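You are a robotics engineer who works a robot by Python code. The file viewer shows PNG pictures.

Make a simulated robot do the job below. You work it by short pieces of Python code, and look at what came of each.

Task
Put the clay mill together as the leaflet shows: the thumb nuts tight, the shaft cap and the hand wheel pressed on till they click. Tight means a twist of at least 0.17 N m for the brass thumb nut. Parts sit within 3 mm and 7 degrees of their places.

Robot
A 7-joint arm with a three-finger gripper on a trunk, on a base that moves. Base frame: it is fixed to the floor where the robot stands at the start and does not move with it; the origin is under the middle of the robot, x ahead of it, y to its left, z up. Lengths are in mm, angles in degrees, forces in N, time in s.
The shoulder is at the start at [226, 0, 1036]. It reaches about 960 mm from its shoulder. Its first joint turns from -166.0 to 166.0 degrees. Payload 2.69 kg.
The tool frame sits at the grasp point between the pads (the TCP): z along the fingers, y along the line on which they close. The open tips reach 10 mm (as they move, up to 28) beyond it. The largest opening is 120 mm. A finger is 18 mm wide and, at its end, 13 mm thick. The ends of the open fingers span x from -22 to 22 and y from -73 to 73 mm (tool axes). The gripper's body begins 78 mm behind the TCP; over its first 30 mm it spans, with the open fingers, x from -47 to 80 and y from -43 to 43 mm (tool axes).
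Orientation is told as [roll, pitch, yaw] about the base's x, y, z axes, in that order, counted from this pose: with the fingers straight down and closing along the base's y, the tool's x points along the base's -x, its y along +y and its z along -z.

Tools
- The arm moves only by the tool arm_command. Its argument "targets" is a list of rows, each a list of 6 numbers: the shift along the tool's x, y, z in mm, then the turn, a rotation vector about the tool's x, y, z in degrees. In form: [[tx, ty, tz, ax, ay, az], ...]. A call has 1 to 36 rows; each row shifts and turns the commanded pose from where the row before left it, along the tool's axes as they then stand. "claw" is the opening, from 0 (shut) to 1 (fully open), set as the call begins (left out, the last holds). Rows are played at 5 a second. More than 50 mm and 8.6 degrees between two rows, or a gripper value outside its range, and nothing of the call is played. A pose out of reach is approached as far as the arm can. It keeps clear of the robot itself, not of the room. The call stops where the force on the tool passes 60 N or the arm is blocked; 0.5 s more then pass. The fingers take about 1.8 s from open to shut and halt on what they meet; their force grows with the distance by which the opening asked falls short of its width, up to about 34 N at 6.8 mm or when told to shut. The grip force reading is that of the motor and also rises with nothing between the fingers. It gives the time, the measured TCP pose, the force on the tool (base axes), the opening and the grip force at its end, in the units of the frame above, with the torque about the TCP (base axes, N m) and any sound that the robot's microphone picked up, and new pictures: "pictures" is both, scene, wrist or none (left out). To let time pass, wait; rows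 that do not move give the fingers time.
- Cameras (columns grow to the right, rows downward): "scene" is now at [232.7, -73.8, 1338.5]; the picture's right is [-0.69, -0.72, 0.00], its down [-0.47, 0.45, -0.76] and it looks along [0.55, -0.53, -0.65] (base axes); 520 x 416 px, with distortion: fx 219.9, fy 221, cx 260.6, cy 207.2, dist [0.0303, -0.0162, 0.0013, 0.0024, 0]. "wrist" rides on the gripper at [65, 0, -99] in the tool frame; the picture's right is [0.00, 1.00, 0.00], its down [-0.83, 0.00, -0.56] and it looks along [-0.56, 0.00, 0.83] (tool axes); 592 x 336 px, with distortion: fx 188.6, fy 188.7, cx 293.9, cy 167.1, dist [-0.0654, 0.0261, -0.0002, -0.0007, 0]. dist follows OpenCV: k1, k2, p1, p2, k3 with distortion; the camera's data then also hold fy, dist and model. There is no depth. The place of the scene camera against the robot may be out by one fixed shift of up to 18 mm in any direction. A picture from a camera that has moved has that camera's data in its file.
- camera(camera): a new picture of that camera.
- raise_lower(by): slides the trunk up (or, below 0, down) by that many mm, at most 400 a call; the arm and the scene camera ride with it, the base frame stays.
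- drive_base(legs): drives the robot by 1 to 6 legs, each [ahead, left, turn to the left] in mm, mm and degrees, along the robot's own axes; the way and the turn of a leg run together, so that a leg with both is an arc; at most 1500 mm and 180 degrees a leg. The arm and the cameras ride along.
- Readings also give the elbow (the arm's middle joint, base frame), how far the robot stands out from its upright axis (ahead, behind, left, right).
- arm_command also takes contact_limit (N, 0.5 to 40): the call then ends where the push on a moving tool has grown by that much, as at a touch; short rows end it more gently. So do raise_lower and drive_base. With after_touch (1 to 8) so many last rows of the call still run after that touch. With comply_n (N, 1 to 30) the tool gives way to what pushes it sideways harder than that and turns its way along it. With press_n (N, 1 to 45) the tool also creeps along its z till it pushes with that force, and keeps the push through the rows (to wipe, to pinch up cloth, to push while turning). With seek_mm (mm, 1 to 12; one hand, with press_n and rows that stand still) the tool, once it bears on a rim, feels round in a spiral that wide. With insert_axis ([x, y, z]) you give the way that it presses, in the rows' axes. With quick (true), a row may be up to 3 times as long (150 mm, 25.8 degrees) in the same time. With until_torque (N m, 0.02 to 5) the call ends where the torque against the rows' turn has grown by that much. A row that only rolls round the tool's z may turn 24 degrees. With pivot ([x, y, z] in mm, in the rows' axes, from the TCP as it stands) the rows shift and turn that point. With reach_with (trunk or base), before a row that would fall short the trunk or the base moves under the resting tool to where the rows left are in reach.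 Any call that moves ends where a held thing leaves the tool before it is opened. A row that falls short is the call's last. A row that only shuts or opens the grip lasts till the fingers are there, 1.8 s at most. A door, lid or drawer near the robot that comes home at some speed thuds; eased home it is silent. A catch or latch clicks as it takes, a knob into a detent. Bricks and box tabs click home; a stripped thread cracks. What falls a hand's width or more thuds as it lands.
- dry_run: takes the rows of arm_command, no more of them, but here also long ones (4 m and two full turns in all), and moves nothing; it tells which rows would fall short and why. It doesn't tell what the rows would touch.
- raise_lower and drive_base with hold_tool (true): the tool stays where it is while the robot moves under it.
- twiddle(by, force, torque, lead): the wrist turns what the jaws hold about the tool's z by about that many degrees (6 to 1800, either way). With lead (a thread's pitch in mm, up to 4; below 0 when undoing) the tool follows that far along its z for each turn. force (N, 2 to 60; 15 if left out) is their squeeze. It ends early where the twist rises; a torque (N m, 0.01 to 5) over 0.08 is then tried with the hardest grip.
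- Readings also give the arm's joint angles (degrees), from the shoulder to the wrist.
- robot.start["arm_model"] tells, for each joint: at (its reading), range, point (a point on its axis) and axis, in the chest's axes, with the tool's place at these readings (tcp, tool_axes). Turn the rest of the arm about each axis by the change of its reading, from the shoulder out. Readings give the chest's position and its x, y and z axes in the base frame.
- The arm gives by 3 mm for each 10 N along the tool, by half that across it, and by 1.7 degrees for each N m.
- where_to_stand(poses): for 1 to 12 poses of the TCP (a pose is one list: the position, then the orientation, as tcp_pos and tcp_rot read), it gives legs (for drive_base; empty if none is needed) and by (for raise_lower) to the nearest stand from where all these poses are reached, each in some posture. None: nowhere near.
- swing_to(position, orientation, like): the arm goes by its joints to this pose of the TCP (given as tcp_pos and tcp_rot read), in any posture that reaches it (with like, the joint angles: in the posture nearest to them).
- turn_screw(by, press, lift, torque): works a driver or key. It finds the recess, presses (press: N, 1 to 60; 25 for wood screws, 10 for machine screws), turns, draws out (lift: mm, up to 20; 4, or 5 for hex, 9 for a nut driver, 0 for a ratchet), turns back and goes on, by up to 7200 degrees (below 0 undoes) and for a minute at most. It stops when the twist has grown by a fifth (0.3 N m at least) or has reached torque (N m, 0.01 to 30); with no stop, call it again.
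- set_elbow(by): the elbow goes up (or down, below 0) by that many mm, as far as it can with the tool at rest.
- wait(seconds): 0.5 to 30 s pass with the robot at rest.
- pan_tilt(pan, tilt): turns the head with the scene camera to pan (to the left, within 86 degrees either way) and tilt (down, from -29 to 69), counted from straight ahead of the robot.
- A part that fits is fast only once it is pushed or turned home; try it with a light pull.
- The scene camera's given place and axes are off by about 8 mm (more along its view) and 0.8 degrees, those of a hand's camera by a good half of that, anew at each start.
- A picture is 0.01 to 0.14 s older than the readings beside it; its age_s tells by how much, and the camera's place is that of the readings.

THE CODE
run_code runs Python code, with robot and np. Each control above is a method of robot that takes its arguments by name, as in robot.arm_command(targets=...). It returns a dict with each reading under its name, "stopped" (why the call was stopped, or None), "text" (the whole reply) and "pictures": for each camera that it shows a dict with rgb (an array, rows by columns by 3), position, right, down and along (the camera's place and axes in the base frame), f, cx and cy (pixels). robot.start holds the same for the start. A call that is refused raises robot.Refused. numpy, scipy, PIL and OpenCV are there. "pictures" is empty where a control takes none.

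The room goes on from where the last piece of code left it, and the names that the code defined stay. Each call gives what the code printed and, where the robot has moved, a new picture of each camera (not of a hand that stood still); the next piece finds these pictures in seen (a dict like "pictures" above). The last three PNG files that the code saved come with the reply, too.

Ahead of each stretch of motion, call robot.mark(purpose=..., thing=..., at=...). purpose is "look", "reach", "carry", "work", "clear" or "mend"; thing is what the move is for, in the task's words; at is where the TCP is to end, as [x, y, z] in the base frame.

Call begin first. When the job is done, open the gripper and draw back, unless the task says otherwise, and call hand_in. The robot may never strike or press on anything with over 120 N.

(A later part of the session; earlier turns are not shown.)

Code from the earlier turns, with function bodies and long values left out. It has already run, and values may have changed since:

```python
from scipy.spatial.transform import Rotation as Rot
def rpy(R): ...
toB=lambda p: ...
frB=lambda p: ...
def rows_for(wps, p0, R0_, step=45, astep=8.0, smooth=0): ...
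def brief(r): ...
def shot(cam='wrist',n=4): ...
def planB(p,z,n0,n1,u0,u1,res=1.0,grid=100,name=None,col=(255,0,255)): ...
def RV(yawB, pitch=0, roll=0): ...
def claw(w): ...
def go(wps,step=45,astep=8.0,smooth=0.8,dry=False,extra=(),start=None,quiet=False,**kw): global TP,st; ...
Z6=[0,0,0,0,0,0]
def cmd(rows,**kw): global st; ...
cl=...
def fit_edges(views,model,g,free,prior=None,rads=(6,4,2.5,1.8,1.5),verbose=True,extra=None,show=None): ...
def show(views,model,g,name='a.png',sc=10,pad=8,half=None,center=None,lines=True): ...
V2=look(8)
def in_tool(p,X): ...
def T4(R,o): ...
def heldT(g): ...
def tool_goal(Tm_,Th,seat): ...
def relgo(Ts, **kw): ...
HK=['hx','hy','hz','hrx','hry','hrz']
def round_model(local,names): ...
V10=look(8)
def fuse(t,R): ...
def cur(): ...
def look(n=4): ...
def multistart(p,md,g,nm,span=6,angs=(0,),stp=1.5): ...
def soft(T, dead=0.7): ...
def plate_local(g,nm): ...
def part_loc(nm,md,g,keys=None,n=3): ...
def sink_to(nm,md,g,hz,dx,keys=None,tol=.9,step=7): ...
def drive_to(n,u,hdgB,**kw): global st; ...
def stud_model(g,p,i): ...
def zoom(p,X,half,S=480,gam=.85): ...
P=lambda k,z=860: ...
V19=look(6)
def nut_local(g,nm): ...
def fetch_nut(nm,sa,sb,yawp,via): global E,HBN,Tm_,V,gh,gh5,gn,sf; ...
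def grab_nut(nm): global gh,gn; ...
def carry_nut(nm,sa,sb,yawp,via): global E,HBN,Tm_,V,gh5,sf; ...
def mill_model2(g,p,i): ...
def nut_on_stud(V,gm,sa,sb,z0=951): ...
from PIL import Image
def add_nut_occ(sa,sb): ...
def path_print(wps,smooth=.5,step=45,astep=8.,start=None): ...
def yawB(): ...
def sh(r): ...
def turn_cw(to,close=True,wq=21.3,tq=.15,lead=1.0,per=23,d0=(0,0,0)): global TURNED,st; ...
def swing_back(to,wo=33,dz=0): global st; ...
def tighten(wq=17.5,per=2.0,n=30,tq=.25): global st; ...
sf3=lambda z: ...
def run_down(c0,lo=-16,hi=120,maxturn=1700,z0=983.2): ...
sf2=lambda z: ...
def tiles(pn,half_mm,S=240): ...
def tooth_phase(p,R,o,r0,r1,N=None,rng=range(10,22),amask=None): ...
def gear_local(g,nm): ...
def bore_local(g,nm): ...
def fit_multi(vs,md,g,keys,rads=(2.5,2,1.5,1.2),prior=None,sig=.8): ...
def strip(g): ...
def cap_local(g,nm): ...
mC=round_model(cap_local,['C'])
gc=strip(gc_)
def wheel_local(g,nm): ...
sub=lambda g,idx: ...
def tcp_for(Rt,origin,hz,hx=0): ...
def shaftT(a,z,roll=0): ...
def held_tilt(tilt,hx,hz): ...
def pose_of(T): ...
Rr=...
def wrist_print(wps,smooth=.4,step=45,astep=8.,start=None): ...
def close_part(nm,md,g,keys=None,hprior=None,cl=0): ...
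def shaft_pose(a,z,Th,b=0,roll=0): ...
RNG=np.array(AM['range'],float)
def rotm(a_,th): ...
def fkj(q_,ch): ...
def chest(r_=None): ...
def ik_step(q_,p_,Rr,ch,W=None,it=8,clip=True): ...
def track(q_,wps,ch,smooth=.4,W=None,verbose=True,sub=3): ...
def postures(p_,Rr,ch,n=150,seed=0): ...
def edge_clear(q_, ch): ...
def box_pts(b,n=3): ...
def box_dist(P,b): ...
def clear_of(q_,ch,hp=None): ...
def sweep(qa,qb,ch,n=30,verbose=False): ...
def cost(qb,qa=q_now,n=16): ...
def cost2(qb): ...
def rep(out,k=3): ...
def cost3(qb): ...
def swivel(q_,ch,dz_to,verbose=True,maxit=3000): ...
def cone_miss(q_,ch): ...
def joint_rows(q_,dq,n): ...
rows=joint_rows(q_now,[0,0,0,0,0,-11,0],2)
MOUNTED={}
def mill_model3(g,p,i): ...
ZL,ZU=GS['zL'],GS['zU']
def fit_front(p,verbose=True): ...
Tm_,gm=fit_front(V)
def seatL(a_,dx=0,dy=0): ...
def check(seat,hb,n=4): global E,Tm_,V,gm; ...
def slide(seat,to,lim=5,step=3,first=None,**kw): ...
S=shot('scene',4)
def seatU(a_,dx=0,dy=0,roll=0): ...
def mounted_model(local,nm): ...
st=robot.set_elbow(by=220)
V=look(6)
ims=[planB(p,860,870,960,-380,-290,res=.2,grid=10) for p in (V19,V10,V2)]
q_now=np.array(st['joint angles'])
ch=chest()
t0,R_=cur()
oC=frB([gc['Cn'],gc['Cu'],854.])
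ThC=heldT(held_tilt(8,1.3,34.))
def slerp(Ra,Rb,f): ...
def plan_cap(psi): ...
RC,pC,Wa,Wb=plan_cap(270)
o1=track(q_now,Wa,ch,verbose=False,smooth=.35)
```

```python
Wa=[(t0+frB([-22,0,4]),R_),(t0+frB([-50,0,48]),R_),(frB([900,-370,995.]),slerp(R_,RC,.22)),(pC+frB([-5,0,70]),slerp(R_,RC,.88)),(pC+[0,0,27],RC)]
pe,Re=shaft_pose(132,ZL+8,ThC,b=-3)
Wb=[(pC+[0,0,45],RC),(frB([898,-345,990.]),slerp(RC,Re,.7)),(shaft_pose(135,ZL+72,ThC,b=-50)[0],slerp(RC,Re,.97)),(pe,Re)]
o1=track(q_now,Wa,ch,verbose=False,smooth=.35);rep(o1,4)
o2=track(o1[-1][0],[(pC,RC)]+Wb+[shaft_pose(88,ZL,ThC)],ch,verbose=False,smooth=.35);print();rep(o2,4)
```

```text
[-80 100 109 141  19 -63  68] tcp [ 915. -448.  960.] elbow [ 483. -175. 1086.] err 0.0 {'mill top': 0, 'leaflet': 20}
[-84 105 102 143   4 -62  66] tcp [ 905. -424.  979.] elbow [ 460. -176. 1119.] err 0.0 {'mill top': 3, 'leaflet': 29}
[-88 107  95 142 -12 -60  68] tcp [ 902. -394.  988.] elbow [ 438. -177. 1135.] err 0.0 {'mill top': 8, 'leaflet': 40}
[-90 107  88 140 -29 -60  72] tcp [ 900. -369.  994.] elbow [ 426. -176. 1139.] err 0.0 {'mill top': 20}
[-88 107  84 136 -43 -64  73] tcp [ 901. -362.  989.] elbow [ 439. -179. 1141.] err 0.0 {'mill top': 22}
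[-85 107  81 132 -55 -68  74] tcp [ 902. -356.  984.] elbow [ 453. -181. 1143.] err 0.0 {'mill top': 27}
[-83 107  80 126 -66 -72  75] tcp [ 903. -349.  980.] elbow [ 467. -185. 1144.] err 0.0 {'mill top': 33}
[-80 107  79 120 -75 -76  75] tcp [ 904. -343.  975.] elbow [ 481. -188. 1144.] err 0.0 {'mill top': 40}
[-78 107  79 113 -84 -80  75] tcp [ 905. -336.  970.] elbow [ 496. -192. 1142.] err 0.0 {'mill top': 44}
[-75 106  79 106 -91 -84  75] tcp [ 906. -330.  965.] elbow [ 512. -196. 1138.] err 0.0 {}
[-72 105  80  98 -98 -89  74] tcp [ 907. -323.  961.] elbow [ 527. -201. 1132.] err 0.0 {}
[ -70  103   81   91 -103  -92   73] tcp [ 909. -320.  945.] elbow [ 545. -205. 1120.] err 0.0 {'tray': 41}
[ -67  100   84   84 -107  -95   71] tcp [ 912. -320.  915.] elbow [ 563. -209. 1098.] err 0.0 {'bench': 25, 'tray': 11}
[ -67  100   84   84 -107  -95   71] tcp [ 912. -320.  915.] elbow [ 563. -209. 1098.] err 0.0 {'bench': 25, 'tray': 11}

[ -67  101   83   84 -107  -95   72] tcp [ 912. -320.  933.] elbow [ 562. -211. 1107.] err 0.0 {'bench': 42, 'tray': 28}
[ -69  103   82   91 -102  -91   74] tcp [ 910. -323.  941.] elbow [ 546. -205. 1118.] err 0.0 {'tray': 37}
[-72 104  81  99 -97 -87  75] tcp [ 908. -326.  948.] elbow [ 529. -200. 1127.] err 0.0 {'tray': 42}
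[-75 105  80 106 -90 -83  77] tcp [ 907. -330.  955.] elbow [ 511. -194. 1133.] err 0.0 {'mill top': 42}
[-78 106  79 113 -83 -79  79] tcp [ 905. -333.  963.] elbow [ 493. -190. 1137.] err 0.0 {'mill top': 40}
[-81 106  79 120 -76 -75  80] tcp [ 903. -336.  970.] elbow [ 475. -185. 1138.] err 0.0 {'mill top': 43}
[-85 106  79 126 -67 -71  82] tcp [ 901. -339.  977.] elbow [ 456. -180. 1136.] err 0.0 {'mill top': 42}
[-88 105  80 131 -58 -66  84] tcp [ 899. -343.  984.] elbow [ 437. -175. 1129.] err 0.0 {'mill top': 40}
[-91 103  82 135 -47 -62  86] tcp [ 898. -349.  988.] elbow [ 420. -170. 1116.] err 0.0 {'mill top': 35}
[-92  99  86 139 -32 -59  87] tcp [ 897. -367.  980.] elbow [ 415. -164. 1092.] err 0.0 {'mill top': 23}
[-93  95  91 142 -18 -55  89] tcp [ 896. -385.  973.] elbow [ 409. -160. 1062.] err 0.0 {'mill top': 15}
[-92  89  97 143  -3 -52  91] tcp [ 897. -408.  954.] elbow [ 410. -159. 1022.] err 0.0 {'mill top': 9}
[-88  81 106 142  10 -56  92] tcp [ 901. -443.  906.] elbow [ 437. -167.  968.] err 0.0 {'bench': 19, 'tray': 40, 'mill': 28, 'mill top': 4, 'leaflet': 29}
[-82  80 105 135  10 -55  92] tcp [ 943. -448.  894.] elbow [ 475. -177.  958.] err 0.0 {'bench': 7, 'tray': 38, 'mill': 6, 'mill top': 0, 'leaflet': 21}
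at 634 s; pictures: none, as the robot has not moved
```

```python
assert go(Wa,dry=True,smooth=.35)
robot.mark(purpose="clear",thing="white gear",at=[float(v) for v in Wa[1][0]])
st=robot.arm_command(targets=[Z6],claw=claw(41))
robot.mark(purpose="reach",thing="shaft cap",at=[float(v) for v in pC])
go(Wa,smooth=.35)
MOUNTED['U']=(75.5,87.3,15.5)
V=look(4);gc=multistart(V,mC,gc,'C',span=6)
print(gc['Cn'],gc['Cu'],gc['_r'],in_tool(V,frB([gc['Cn'],gc['Cu'],854])),rpy(V['R']))
V31=V
a=show([V],mC,gc,'a.png',half=50)
S=shot('scene',4);Image.fromarray(S['rgb']).crop((245,150,335,240)).resize((720,720),Image.BICUBIC).save('b.png')
```

```text
18 rows every row is in reach
t 639.1 B [ 911.92 -321.72  913.8 ] rot [-0.2, -7.7, -112.0] F [0.3, 0.0, 0.7] T [0.01, 0.0, 0.02] w 41.5 g 0.1 stop None
   q [-66.5, 101.5, 85.9, 83.9, -108.4, -93.0, 71.4] elbowB [ 562.64 -208.95 1104.2 ] chestz 1032.8 {"joints allow a turn about the tool's z of": [100.0, -250.0], 'stops so far': 2}
   camTCP B [ 912.58 -320.61  914.09] err [ 0.3  -1.1  -0.76] rot err [ 0.34  0.05 -0.07]
C score 66 911.65 -323.73 -0.04
911.6486738692605 -323.725901832783 0.24280692601997345 [ 4.97 -0.75 59.97] [  -0.17   -7.7  -112.05]
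at 639 s; pictures: scene, wrist, a.png, b.png
```

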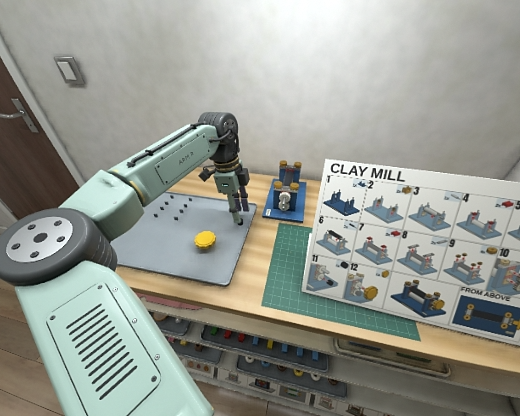

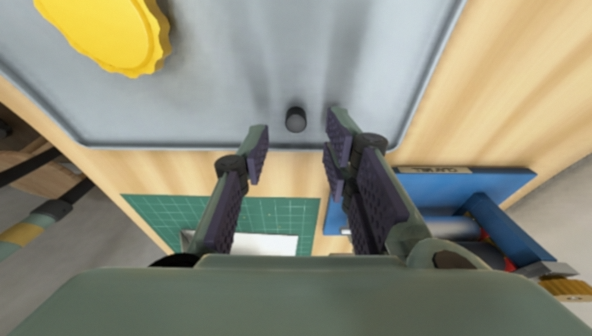

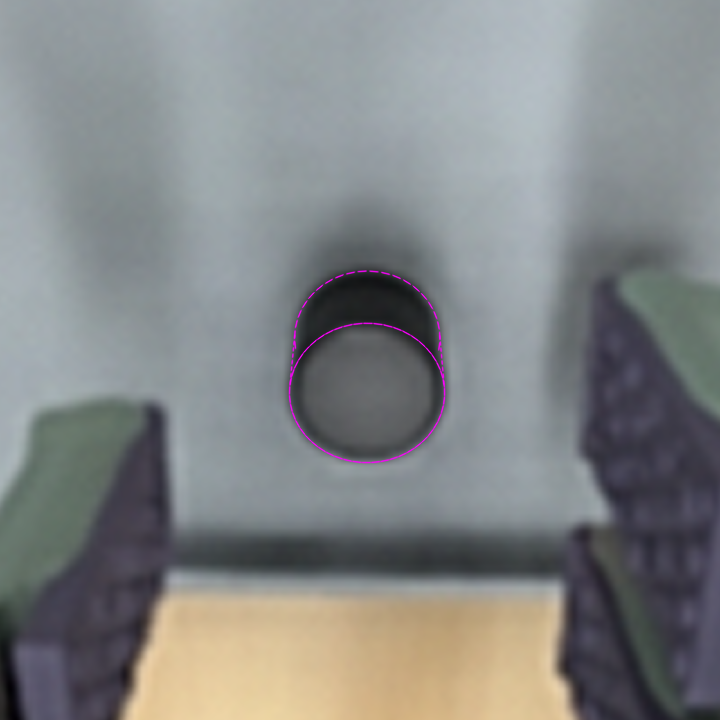

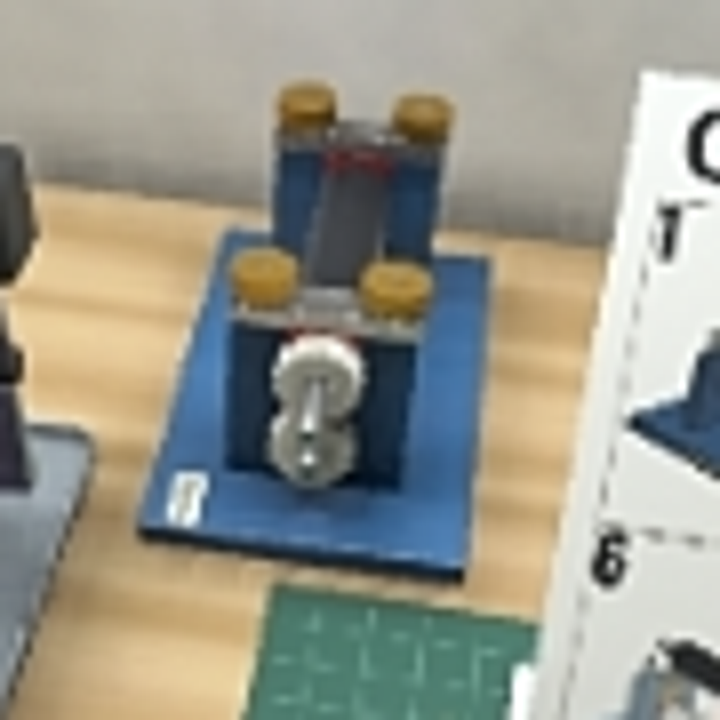

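```python
gc,loc,V=part_loc('C',mC,gc,keys=['Cn','Cu'])
d=soft(T4(np.eye(3),[loc[0]-1.35,loc[1]+.25,loc[2]-34.]),.5)[:3,3]
cmd([[d[0]/2,d[1],d[2]/4,0,0,0],[d[0]/2,0,d[2]/4,0,0,0]]+[[0,0,d[2]/4,0,0,0]]*2,contact_limit=4,claw=claw(28))
gc,loc,V=part_loc('C',mC,gc,keys=['Cn','Cu'])
a=show([V],mC,gc,'a.png',half=40)
```

```text
part in tool [ 4.96 -0.75 59.97] fit 0.27
t 640.6 B [ 913.1  -320.37  890.  ] rot [-0.2, -7.8, -112.1] F [0.6, 0.2, 0.6] T [0.0, 0.0, 0.02] w 28.0 g 0.1 stop None
   q [-66.7, 99.2, 87.0, 85.0, -106.4, -91.5, 71.1] elbowB [ 563.27 -206.75 1092.2 ] chestz 1032.7 {"joints allow a turn about the tool's z of": [100.0, -250.0], 'stops so far': 2}
part in tool [ 0.2  -1.07 36.45] fit 0.35
at 641 s; pictures: scene, wrist, a.png
```

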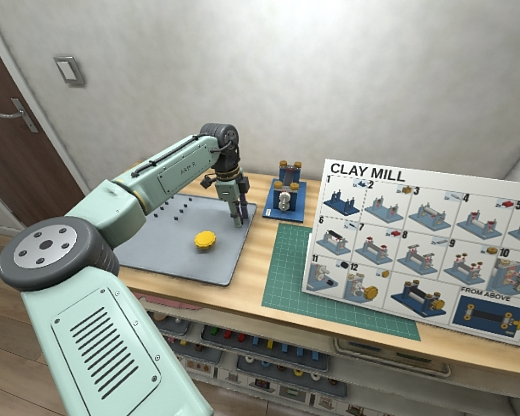

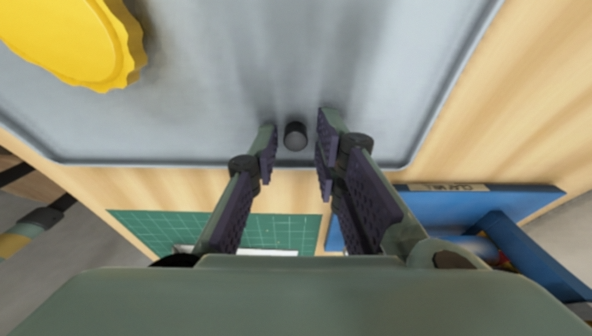

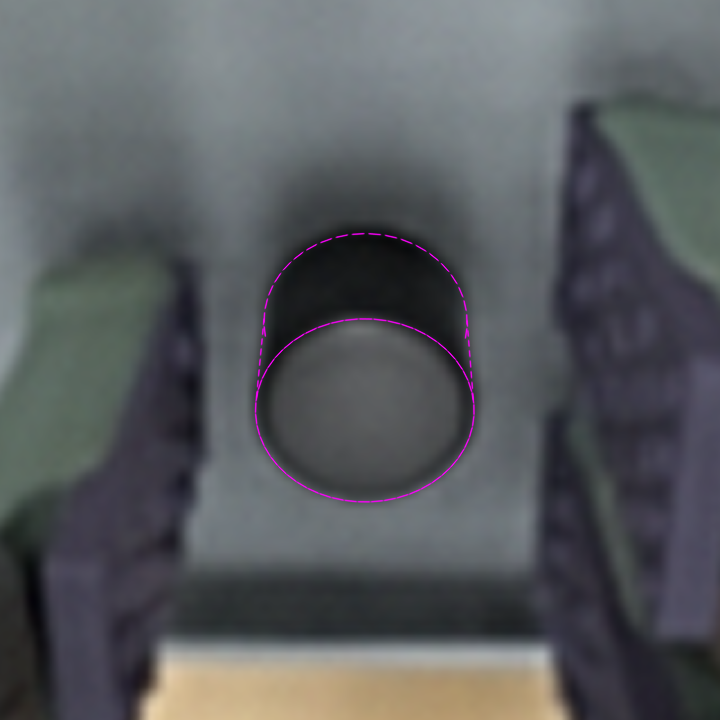

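```python
cmd([[-.8,-.6,2.2,0,0,0]],contact_limit=4)
gc['Ca']=270.-180
gh,Vb=close_part('C',mC,gc,keys=['Cn','Cu'],hprior=dict(hz=.4,hrx=1.,hry=3.,hrz=.01))
a=show([Vb],mC,gh,'a.png',half=30)
```

```text
t 641.3 B [ 911.54 -320.79  886.6 ] rot [-0.2, -7.7, -112.1] F [-0.1, 0.6, 0.1] T [0.01, 0.0, 0.01] w 28.0 g 0.0 stop None
   q [-66.9, 99.1, 87.0, 85.5, -106.2, -91.3, 70.9] elbowB [ 563.91 -205.41 1093.4 ] chestz 1032.7 {"joints allow a turn about the tool's z of": [100.0, -250.0], 'stops so far': 2}
before [ 1.26  0.4  33.24] [-0.22 -7.67  0.12]
t 642.5 B [ 911.54 -320.79  886.6 ] rot [-0.1, -7.8, -112.1] F [-0.7, 0.2, -0.1] T [0.0, -0.01, -0.02] w 16.7 g 34.0 stop None
   q [-67.0, 99.1, 87.0, 85.5, -106.2, -91.3, 70.9] elbowB [ 563.91 -205.41 1093.4 ] chestz 1032.7 {'mean force': [0.0, 0.34, 0.18], "joints allow a turn about the tool's z of": [100.0, -250.0], 'stops so far': 2}
n 45 med|r| 0.22 hx=1.45(0.29) hy=-0.72(0.23) hz=33.27(0.39) hrx=-0.64(0.86) hry=-9.44(1.08) hrz=0.12(0.01)
at 643 s; pictures: scene, wrist, a.png
```

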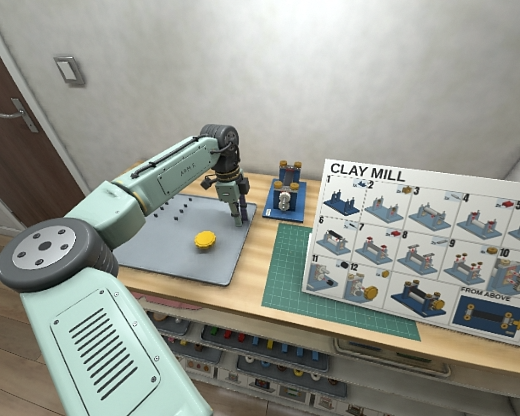

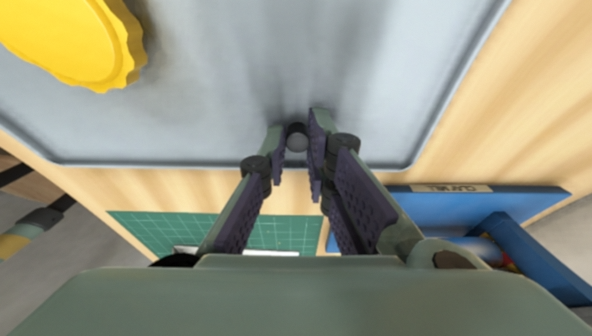

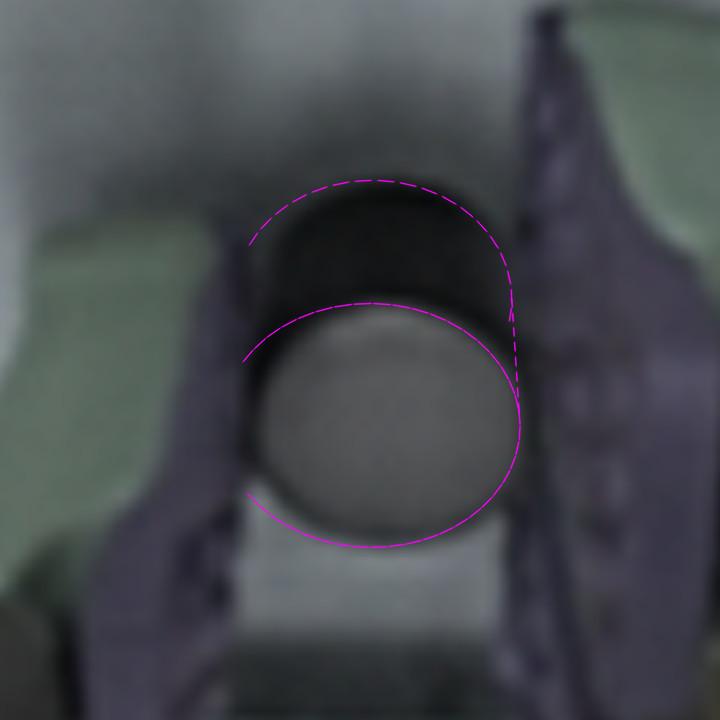

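```python
def cap_local(g,nm):
    h=g['cH']-.6;a_=np.radians(np.arange(120,241,6.)+g.get('cs',0));P_=np.c_[g['cR']*np.cos(a_),g['cR']*np.sin(a_),np.full_like(a_,h)]
    return [(2,0,h,g['cR'],6,40,0),(2,0,g['ct'],g['cr'],0,0,40)],[(2,0,h,g['cR'])],[((P_[k],P_[k+1]),1) for k in range(len(P_)-1)]
mC=round_model(cap_local,['C']);gc.update(cr=7.9,ct=14.4)
g_=fit_multi([V31,V],mC,gc,['Cn','Cu','cr','ct','cR'],rads=(1.2,1.,1.),prior=dict(Cn=.5,Cu=.5,ct=.3),sig=.5);gc=strip(g_)
a=show([V31,V],mC,g_,None,half=22)
gh=fit_edges([Vb],mC,dict(gc,hx=1.26,hy=.4,hz=33.24,hrx=-.2,hry=-7.7,hrz=0.),HK,prior=dict(hz=.3,hrx=1.,hry=2.,hrz=.01),rads=(1.2,1.,1.))
b=show([Vb],mC,gh,None,half=22);Image.fromarray(np.hstack([a,b])).resize((1620,540)).save('a.png')
```

```text
n 170 med|r| 0.15 Cn=911.75(0.29) Cu=-323.89(0.32) cr=8.55(0.08) ct=14.43(0.17) cR=8.90(0.06)
n 53 med|r| 0.08 hx=1.21(0.21) hy=0.52(0.21) hz=33.29(0.28) hrx=-0.19(0.90) hry=-7.66(0.85) hrz=0.00(0.01)
at 643 s; pictures: a.png
```

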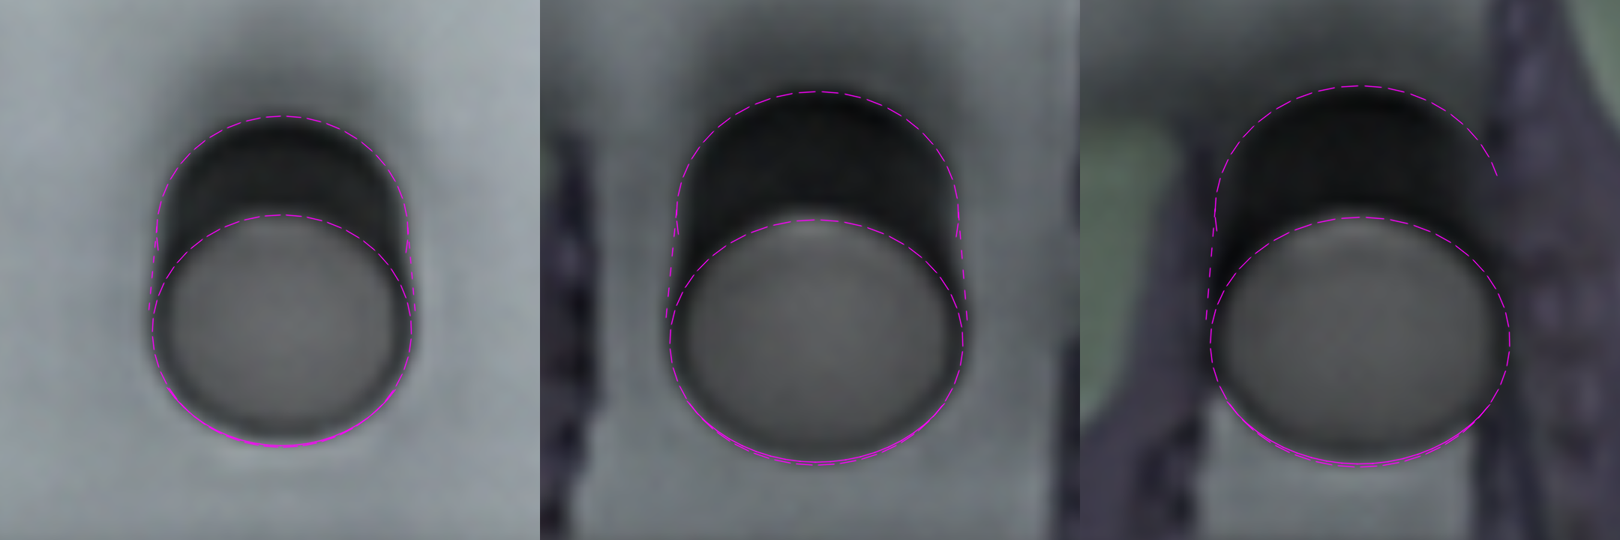

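```python
gh.update(hy=.42);ghC=dict(gh);Th=heldT(gh)
q_now=np.array(st['joint angles']);ch=chest();t0,R_=cur()
pe,Re=shaft_pose(131,ZL+6,Th,b=-2)
Wb=[(t0+[0,0,45],R_),(frB([896,-345,992.]),slerp(R_,Re,.7)),(shaft_pose(136,ZL+72,Th,b=-50)[0],slerp(R_,Re,.97)),(pe,Re)]
o2=track(q_now,Wb,ch,verbose=False,smooth=.35);rep(o2,6)
cl=[clear_of(q_,ch) for q_,_ in o2];assert min(c['leaflet'] for c in cl)>20 and min(c['bench'] for c in cl[6:])>10 and min(c['mill top'] for c in cl)>3 and fkj(o2[-1][0],ch)[2][3][2]>950
assert go(Wb,dry=True,smooth=.35)
robot.mark(purpose="carry",thing="shaft cap",at=[float(v) for v in shaft_pose(88,ZL,Th)[0]])
go(Wb,smooth=.35)
HBC=[(-9.5,11,-9.5,9.5,17.5,35)]
check(seatL,HBC,6);V32=V;gm32=gm
V['held']='C';g_=fit_edges([V],mC,gh,HK,prior=dict(hz=.3,hrx=1.,hry=1.5,hrz=.01),rads=(1.2,1.,1.))
a=show([V],mill_model3,gm,None,half=75,center=(297,90));b=show([V],mC,g_,None,half=35);Image.fromarray(np.hstack([a,b])).save('a.png')
```

```text
[ -68  104   83   89 -105  -92   73] tcp [ 910. -322.  938.] elbow [ 550. -207. 1122.] err 0.0 {'tray': 34}
[-73 106  82 101 -97 -85  76] tcp [ 907. -327.  949.] elbow [ 524. -200. 1137.] err 0.0 {'tray': 43}
[-77 107  80 111 -86 -80  78] tcp [ 904. -332.  961.] elbow [ 498. -192. 1144.] err 0.0 {'mill top': 40}
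[-82 107  79 121 -75 -74  80] tcp [ 901. -337.  972.] elbow [ 471. -185. 1144.] err 0.0 {}
[-87 106  80 129 -61 -67  82] tcp [ 898. -341.  984.] elbow [ 442. -177. 1139.] err 0.0 {'mill top': 42}
[-91 103  82 136 -45 -61  85] tcp [ 896. -352.  989.] elbow [ 418. -169. 1120.] err 0.0 {'mill top': 34}
[-92  97  90 141 -22 -57  86] tcp [ 896. -378.  976.] elbow [ 412. -161. 1079.] err 0.0 {'mill top': 19}
[-91  89  99 143   0 -53  90] tcp [ 897. -411.  948.] elbow [ 416. -159. 1020.] err 0.0 {'mill top': 8}
[-87  81 108 142  13 -57  90] tcp [ 901. -446.  900.] elbow [ 443. -167.  967.] err 0.0 {'bench': 12, 'tray': 41, 'mill': 24, 'mill top': 5, 'leaflet': 25}
18 rows every row is in reach
t 646.7 B [ 898.76 -446.64  901.1 ] rot [1.5, 82.4, 160.2] F [-0.1, 1.5, 0.4] T [0.02, 0.03, 0.02] w 16.7 g 34.2 stop None
   q [-86.3, 83.1, 108.3, 142.0, 13.1, -57.8, 88.1] elbowB [ 447.2  -166.39  976.1 ] chestz 1033.5 {"joints allow a turn about the tool's z of": [130.0, -360.0], 'stops so far': 2}
   camTCP B [ 899.31 -446.2   901.28] err [-1.62  0.19  1.14] rot err [-0.35  0.12 -0.02]
mill fit 289 r 0.31 shift(B) [-0.84 -0.67 -1.83]
held part vs seat: xyz [  5.33   1.7  133.46] rot [ 0.13 -0.03  0.22]
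n 35 med|r| 0.18 hx=1.28(0.22) hy=0.43(0.24) hz=33.33(0.30) hrx=0.21(0.86) hry=-8.87(0.81) hrz=0.00(0.01)
at 647 s; pictures: scene, wrist, a.png
```

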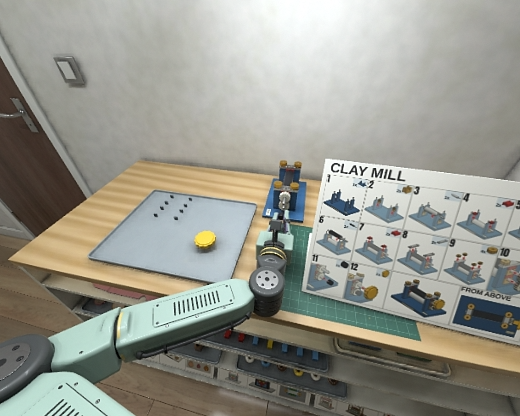

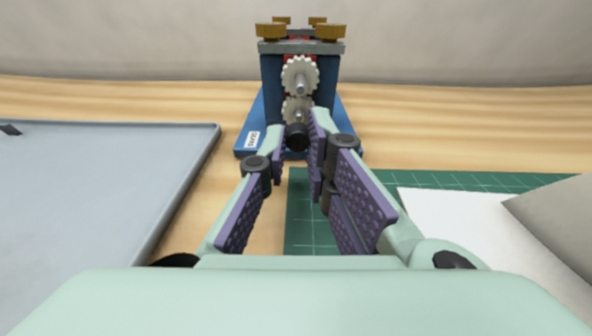

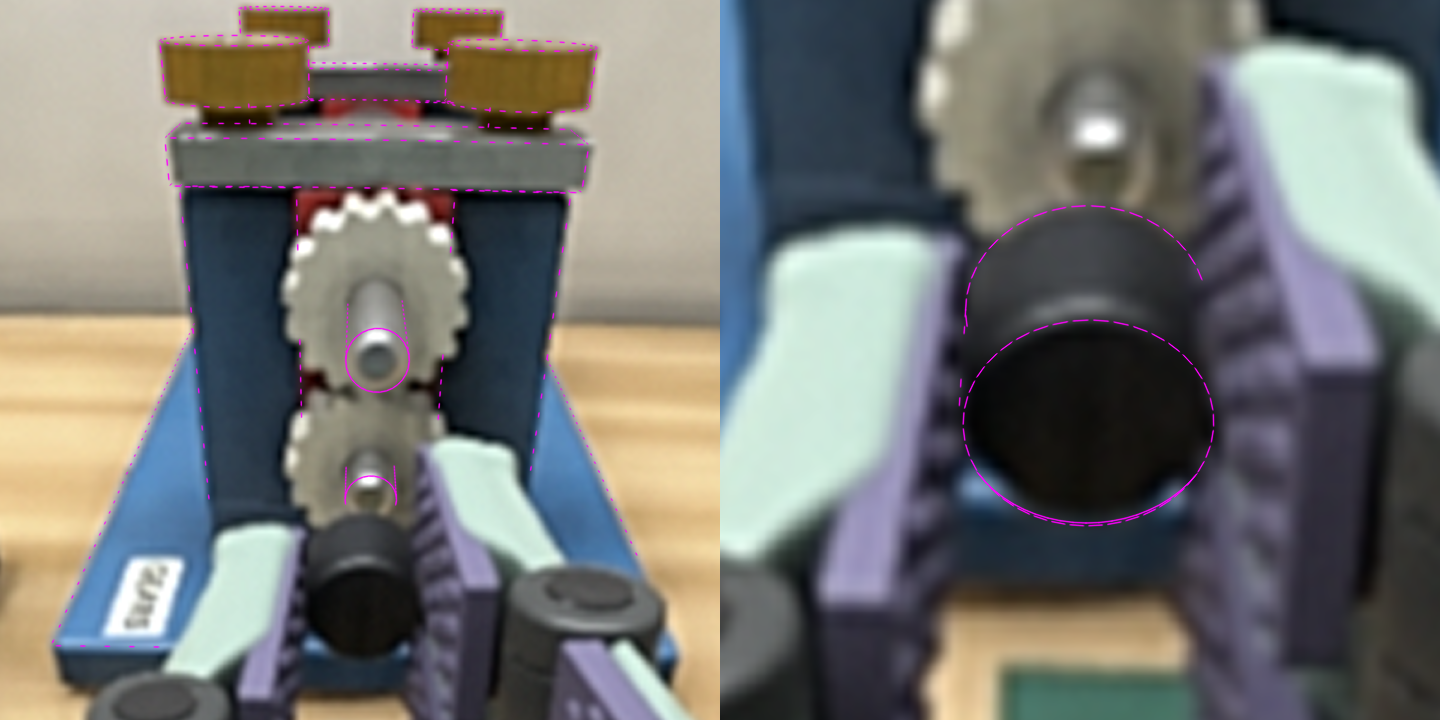

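```python
sC=lambda a_:seatL(a_,.15,.2)
relgo([tool_goal(Tm_,Th,seatL(121,.8,.2)),tool_goal(Tm_,Th,sC(106.5))],step=10,smooth=.3,contact_limit=4)
check(sC,HBC)
print({k:round(v) for k,v in clear_of(np.array(st['joint angles']),chest()).items()})
a=show([V],mill_model3,gm,'a.png',half=85,center=(297,90))
```

```text
t 648.1 B [ 929.54 -449.41  894.4 ] rot [-1.8, 82.3, 157.0] F [-0.4, -0.5, -0.3] T [-0.03, -0.02, 0.0] w 16.7 g 34.0 stop None
   q [-82.2, 82.7, 107.2, 137.1, 12.3, -57.0, 88.0] elbowB [ 472.79 -168.35  974.3 ] chestz 1033.4 {"joints allow a turn about the tool's z of": [130.0, -350.0], 'stops so far': 2}
   camTCP B [ 929.89 -448.67  895.34] err [ 3.61 -1.11 -0.78] rot err [ 0.27 -0.07  0.22]
mill fit 292 r 0.31 shift(B) [-1.35  0.27 -1.71]
held part vs seat: xyz [ -0.7   -0.17 103.41] rot [ 0.16  0.06 -0.3 ]
{'bench': 8, 'tray': 43, 'wheel': 116, 'mill': 7, 'mill top': 0, 'leaflet': 18, 'wall': 246}
at 648 s; pictures: scene, wrist, a.png
```

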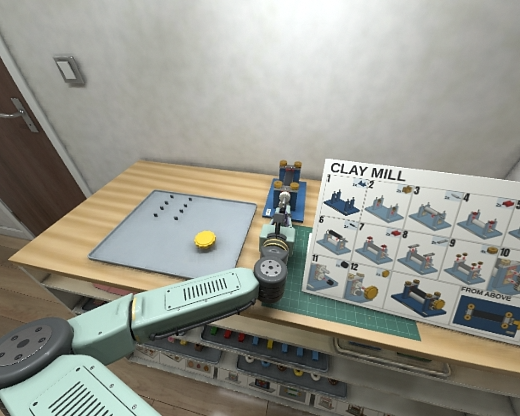

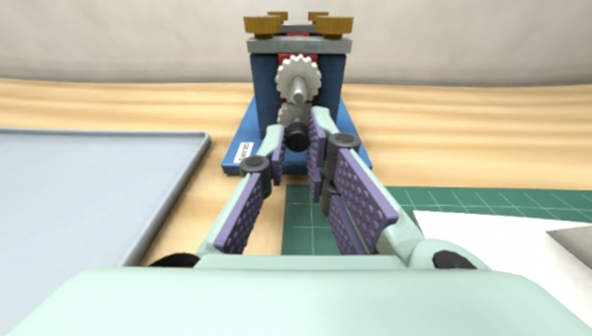

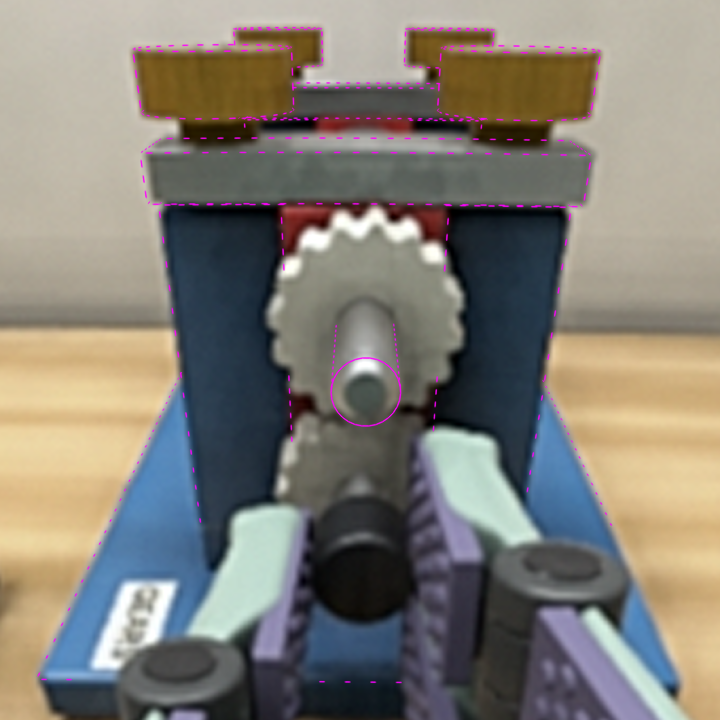

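```python
slide(sC,86,lim=5,step=2,first=102.6)
check(sC,HBC)
a=show([V],mill_model3,gm,'a.png',half=70,center=(297,100))
```

```text
t 650.7 B [ 943.17 -448.44  894.2 ] rot [1.8, 82.3, 160.7] F [-0.7, 1.6, -0.4] T [0.0, 0.0, 0.0] w 16.7 g 34.5 stop stopped in row 9: the force on the tool changed by as much as was asked; the commanded pose now lies on the row's line, as far along as the tool got
   q [-80.4, 82.3, 106.4, 134.7, 11.8, -56.4, 87.6] elbowB [ 484.12 -173.16  973.6 ] chestz 1033.4 {"joints allow a turn about the tool's z of": [130.0, -350.0], 'stops so far': 2, 'stopped in row 9': "the force on the tool changed by as much as was asked; the commanded pose now lies on the row's line, as far along as the tool got"}
   camTCP B [ 943.14 -448.06  895.49] err [-4.12  0.41 -0.26] rot err [-0.26  0.07  0.17]
mill fit 278 r 0.33 shift(B) [-0.75 -0.74 -2.15]
held part vs seat: xyz [-0.93 -0.68 89.55] rot [ 0.16 -0.03  0.21]
at 651 s; pictures: scene, wrist, a.png
```

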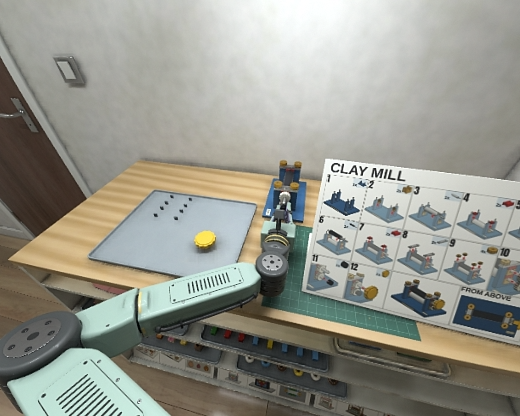

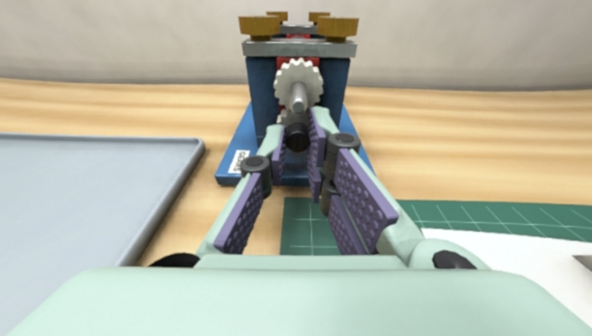

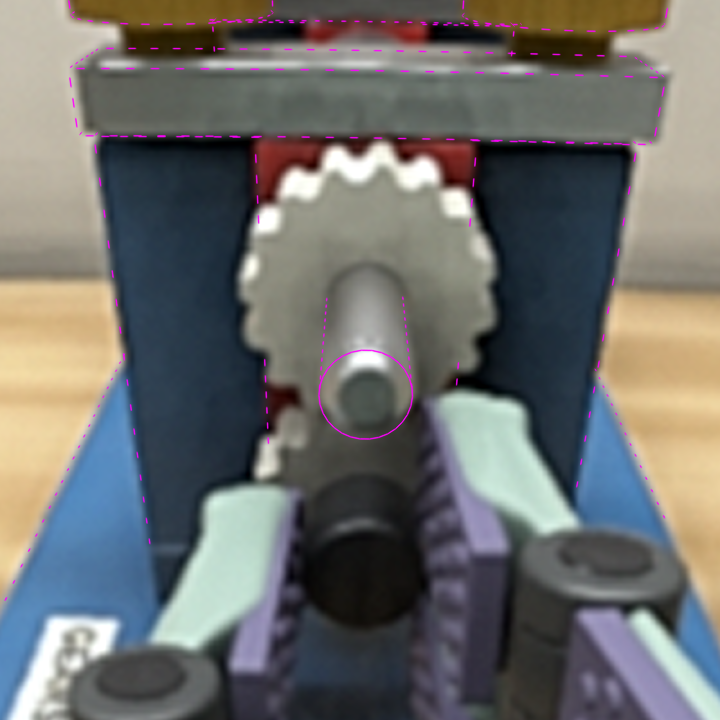

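```python
t0,R_=cur()
robot.mark(purpose="work",thing="shaft cap",at=[float(v) for v in t0+frB([3,0,0])])
axl=-(Tm_[:3,0]);print(axl)
st=robot.arm_command(targets=[[float(v) for v in list(axl*1.0)+[0,0,0]]]*12,contact_limit=20);brief(st);print(st['text'][-400:])
check(sC,HBC)
a=show([V],mill_model3,gm,'a.png',half=70,center=(297,100))
```

```text
[0.13 0.01 0.99]
t 653.3 B [ 944.67 -448.15  894.5 ] rot [1.8, 82.2, 160.7] F [-4.4, 2.5, -1.5] T [0.04, 0.0, 0.1] w 16.7 g 33.8 stop stopped in row 10: the force on the tool changed by as much as was asked; the commanded pose now lies on the row's line, as far along as the tool got
   q [-80.3, 82.4, 106.3, 134.5, 11.6, -56.4, 87.6] elbowB [ 484.18 -174.64  973.6 ] chestz 1033.4 {"joints allow a turn about the tool's z of": [130.0, -350.0], 'heard': 'snap', 'stops so far': 2, 'stopped in row 10': "the force on the tool changed by as much as was asked; the commanded pose now lies on the row's line, as far along as the tool got"}
ng: [-46.1, -545.0, -21.8]
stands out: [810.0, 306.0, 413.0, 306.0]
chest position: [74.4, -592.6, 1033.4]
chest axes: [[0.9285, -0.3714, 0.0002], [0.3714, 0.9285, 0.0], [-0.0002, 0.0001, 1.0]]
head pan, tilt: [12.0, 40.0]
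heard: snap
stops so far: 2
stopped in row 10: the force on the tool changed by as much as was asked; the commanded pose now lies on the row's line, as far along as the tool got
mill fit 274 r 0.32 shift(B) [-0.43 -0.73 -2.21]
held part vs seat: xyz [-0.9  -0.41 88.2 ] rot [0.21 0.02 0.19]
at 653 s; pictures: scene, wrist, a.png
```

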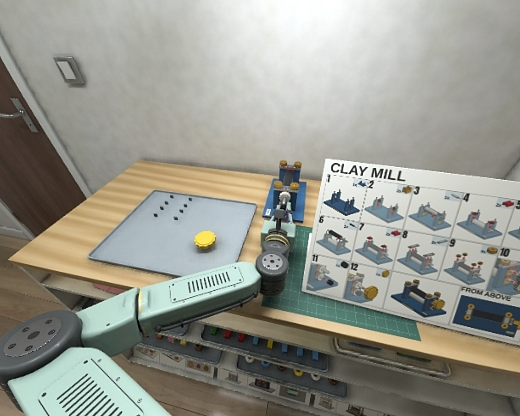

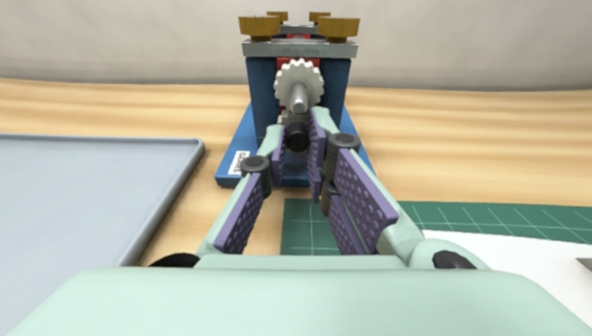

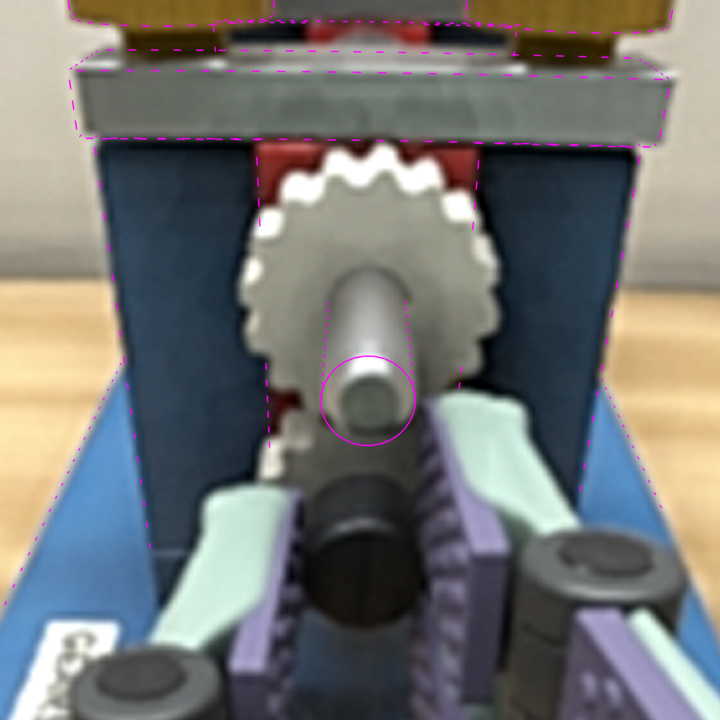

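```python
n0=toB(cur()[0])[0]
st=robot.arm_command(targets=[[float(v) for v in list(-axl*1.0)+[0,0,0]]]*9,contact_limit=9);brief(st);print(toB(st['contact_force']))
check(sC,HBC);print(toB(cur()[0])[0]-n0)
a=show([V],mill_model3,gm,'a.png',half=70,center=(297,100))
```

```text
t 655.4 B [ 934.03 -449.32  894.7 ] rot [1.9, 82.3, 160.7] F [-0.4, 0.0, 0.1] T [0.01, 0.02, 0.01] w 16.7 g 33.5 stop None
   q [-81.5, 82.4, 106.8, 135.9, 12.1, -56.5, 87.6] elbowB [ 476.39 -173.26  972.6 ] chestz 1033.4 {"joints allow a turn about the tool's z of": [130.0, -350.0], 'heard': 'pop', 'stops so far': 2}
[-0.37 -0.15  0.1 ]
mill fit 289 r 0.31 shift(B) [-0.11  0.4  -1.78]
held part vs seat: xyz [-0.72  0.13 97.19] rot [ 0.13 -0.03  0.21]
-9.313376682135754
at 655 s; pictures: scene, wrist, a.png
```

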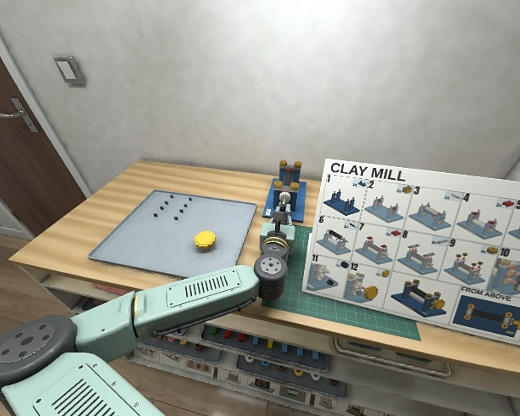

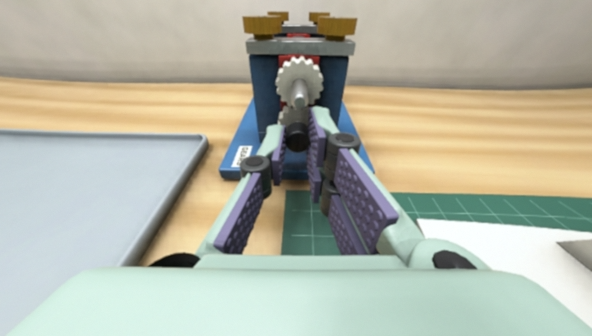

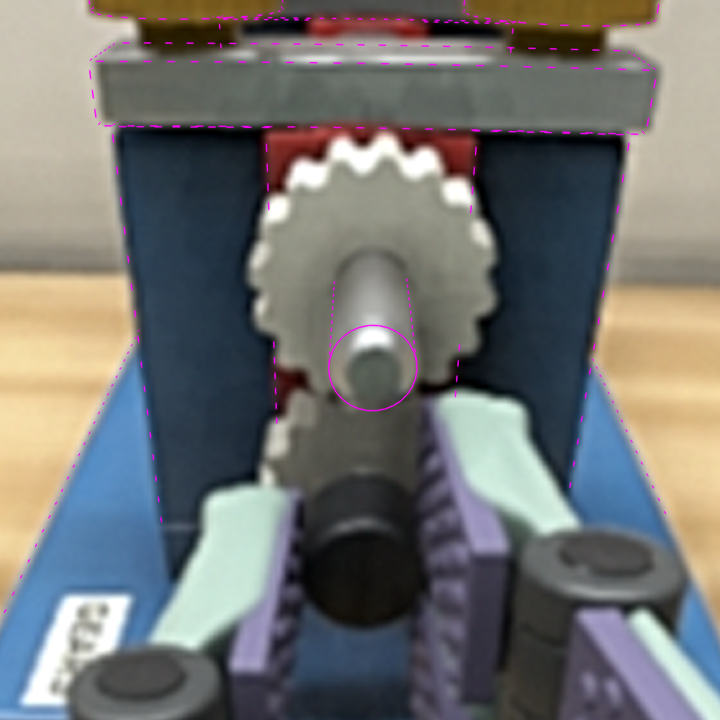

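```python
sC=lambda a_:seatL(a_,-.6,-.1)
robot.mark(purpose="mend",thing="shaft cap",at=[float(v) for v in shaft_pose(106,ZL,Th)[0]])
st=robot.arm_command(targets=[[float(v) for v in list(-axl*4.5)+[0,0,0]]]*2);brief(st)
check(sC,HBC)
a=show([V],mill_model3,gm,'a.png',half=70,center=(297,100))
```

```text
t 656.2 B [ 927.98 -449.83  894.1 ] rot [1.8, 82.3, 160.6] F [-0.2, 0.0, -0.3] T [-0.02, -0.02, 0.0] w 16.7 g 33.6 stop None
   q [-82.5, 82.4, 107.3, 137.3, 12.6, -57.0, 87.7] elbowB [ 467.8 -173.6  974. ] chestz 1033.4 {"joints allow a turn about the tool's z of": [130.0, -350.0], 'stops so far': 2}
mill fit 294 r 0.34 shift(B) [-1.4   0.16 -1.55]
held part vs seat: xyz [  0.03  -0.4  105.75] rot [0.08 0.05 0.18]
at 656 s; pictures: scene, wrist, a.png
```

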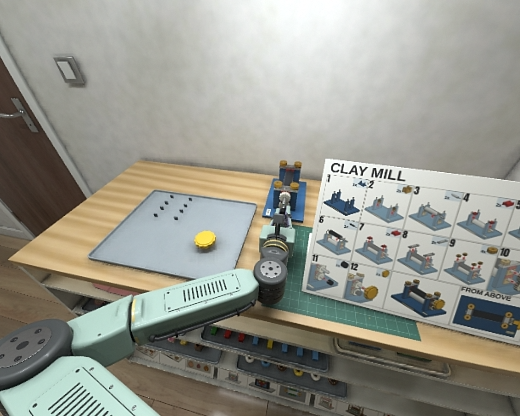

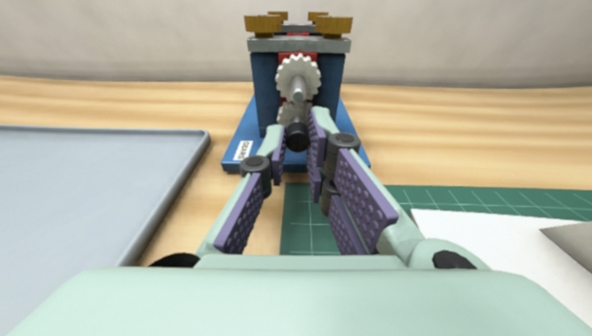

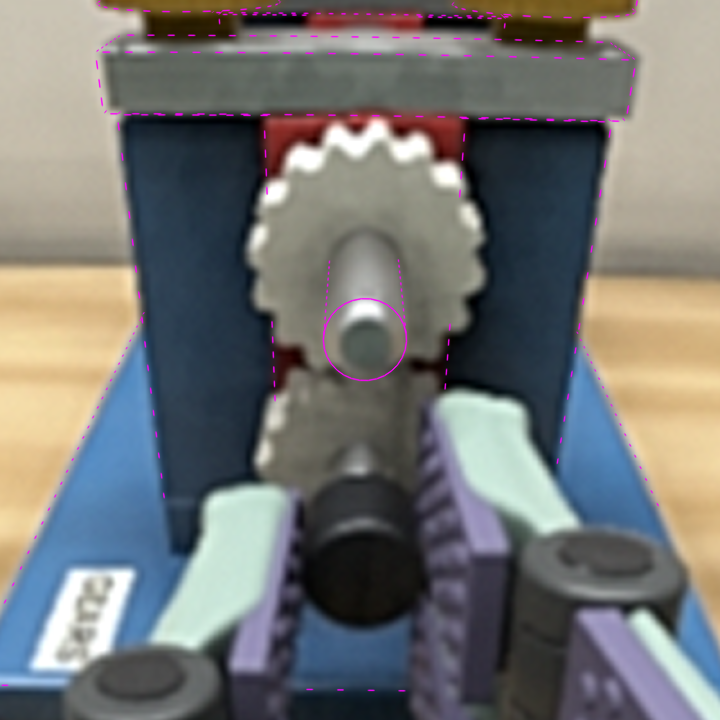

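```python
robot.mark(purpose="work",thing="shaft cap",at=[float(v) for v in shaft_pose(88,ZL,Th)[0]])
slide(sC,86,lim=4,step=2,first=103.5)
def axial(step,n,until=None):
    global st
    axl=-(Tm_[:3,0])
    for k in range(n):
        st=robot.arm_command(targets=[[float(v) for v in list(axl*step)+[0,0,0]],Z6,Z6])
        F=toB(np.array(st.get('mean force',st['contact_force'])));print('t',st['time_s'],'n %.1f'%toB(cur()[0])[0],'F',F,'T',st['wrist_torque'],st.get('heard'),st['stopped'])
        if st['stopped'] or (until and until(F,st)): break
    return F
F=axial(1.5,8,lambda F,r_:F[0]<-17)
check(sC,HBC)
```

```text
t 658.8 B [ 943.07 -449.01  895.2 ] rot [-2.3, 82.5, 156.0] F [-0.5, 0.8, -0.7] T [-0.01, 0.0, 0.01] w 16.7 g 33.8 stop stopped in row 10: the force on the tool changed by as much as was asked; the commanded pose now lies on the row's line, as far along as the tool got
   q [-80.6, 82.6, 106.6, 134.6, 12.3, -55.7, 87.6] elbowB [ 481.35 -174.59  974.6 ] chestz 1033.4 {"joints allow a turn about the tool's z of": [130.0, -350.0], 'stops so far': 2, 'stopped in row 10': "the force on the tool changed by as much as was asked; the commanded pose now lies on the row's line, as far along as the tool got"}
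   camTCP B [ 943.17 -448.52  895.44] err [-4.17  0.23  0.46] rot err [ 0.25 -0.26 -0.37]
t 659.4 n 943.4 F [-4.52  0.21 -0.45] T [0.02, 0.06, 0.01] None None
t 660.1 n 943.4 F [-8.11  0.9  -0.89] T [0.01, 0.06, 0.04] None None
t 660.8 n 944.9 F [-8.48  1.28 -1.32] T [-0.01, 0.07, 0.05] snap None
t 661.5 n 944.9 F [-11.44   1.41  -1.2 ] T [-0.01, 0.03, 0.07] None None
t 662.2 n 944.9 F [-16.09   1.37  -1.4 ] T [0.05, 0.03, 0.09] None None
t 662.9 n 944.9 F [-19.83   2.47  -1.24] T [0.03, 0.08, 0.14] None None
mill fit 276 r 0.31 shift(B) [-1.11  0.21 -2.06]
held part vs seat: xyz [ 0.07 -0.4  88.11] rot [-0.13 -0.08 -0.28]
at 663 s; pictures: scene, wrist
```

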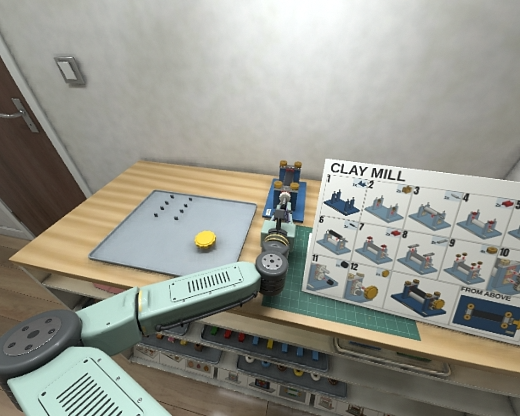

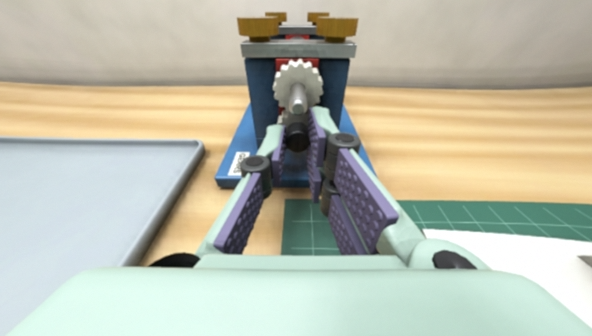

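```python
axl=-(Tm_[:3,0])
st=robot.arm_command(targets=[[float(v) for v in list(-axl*2.4)+[0,0,0]]]*3+[Z6,Z6]);print(toB(np.array(st['mean force'])),toB(cur()[0]),st.get('heard'))
F=axial(-.8,7,lambda F,r_:F[0]>2.8 or r_.get('heard'))
check(sC,HBC)
```

```text
[-3.42  0.71 -1.72] [ 943.99 -446.94  895.  ] None
t 664.7 n 944.0 F [-0.29 -0.17 -1.54] T [0.05, 0.08, 0.05] None None
t 665.4 n 943.4 F [ 0.24  0.19 -1.28] T [0.05, 0.01, 0.07] None None
t 666.3 n 943.6 F [ 0.51  0.57 -1.48] T [0.03, 0.04, 0.09] None None
t 667.1 n 941.5 F [ 0.49  0.52 -1.44] T [0.05, 0.07, 0.08] None None
t 667.8 n 942.0 F [ 0.53  0.99 -1.17] T [0.02, 0.03, 0.06] None None
t 668.5 n 941.6 F [ 2.07  0.25 -0.93] T [0.02, -0.01, 0.07] None None
t 669.2 n 941.6 F [ 5.1   0.4  -0.24] T [-0.01, -0.03, 0.07] None None
mill fit 297 r 0.29 shift(B) [-0.62 -0.97 -2.69]
held part vs seat: xyz [-0.3  -0.34 90.96] rot [-0.17 -0.29 -0.35]
at 669 s; pictures: scene, wrist
```

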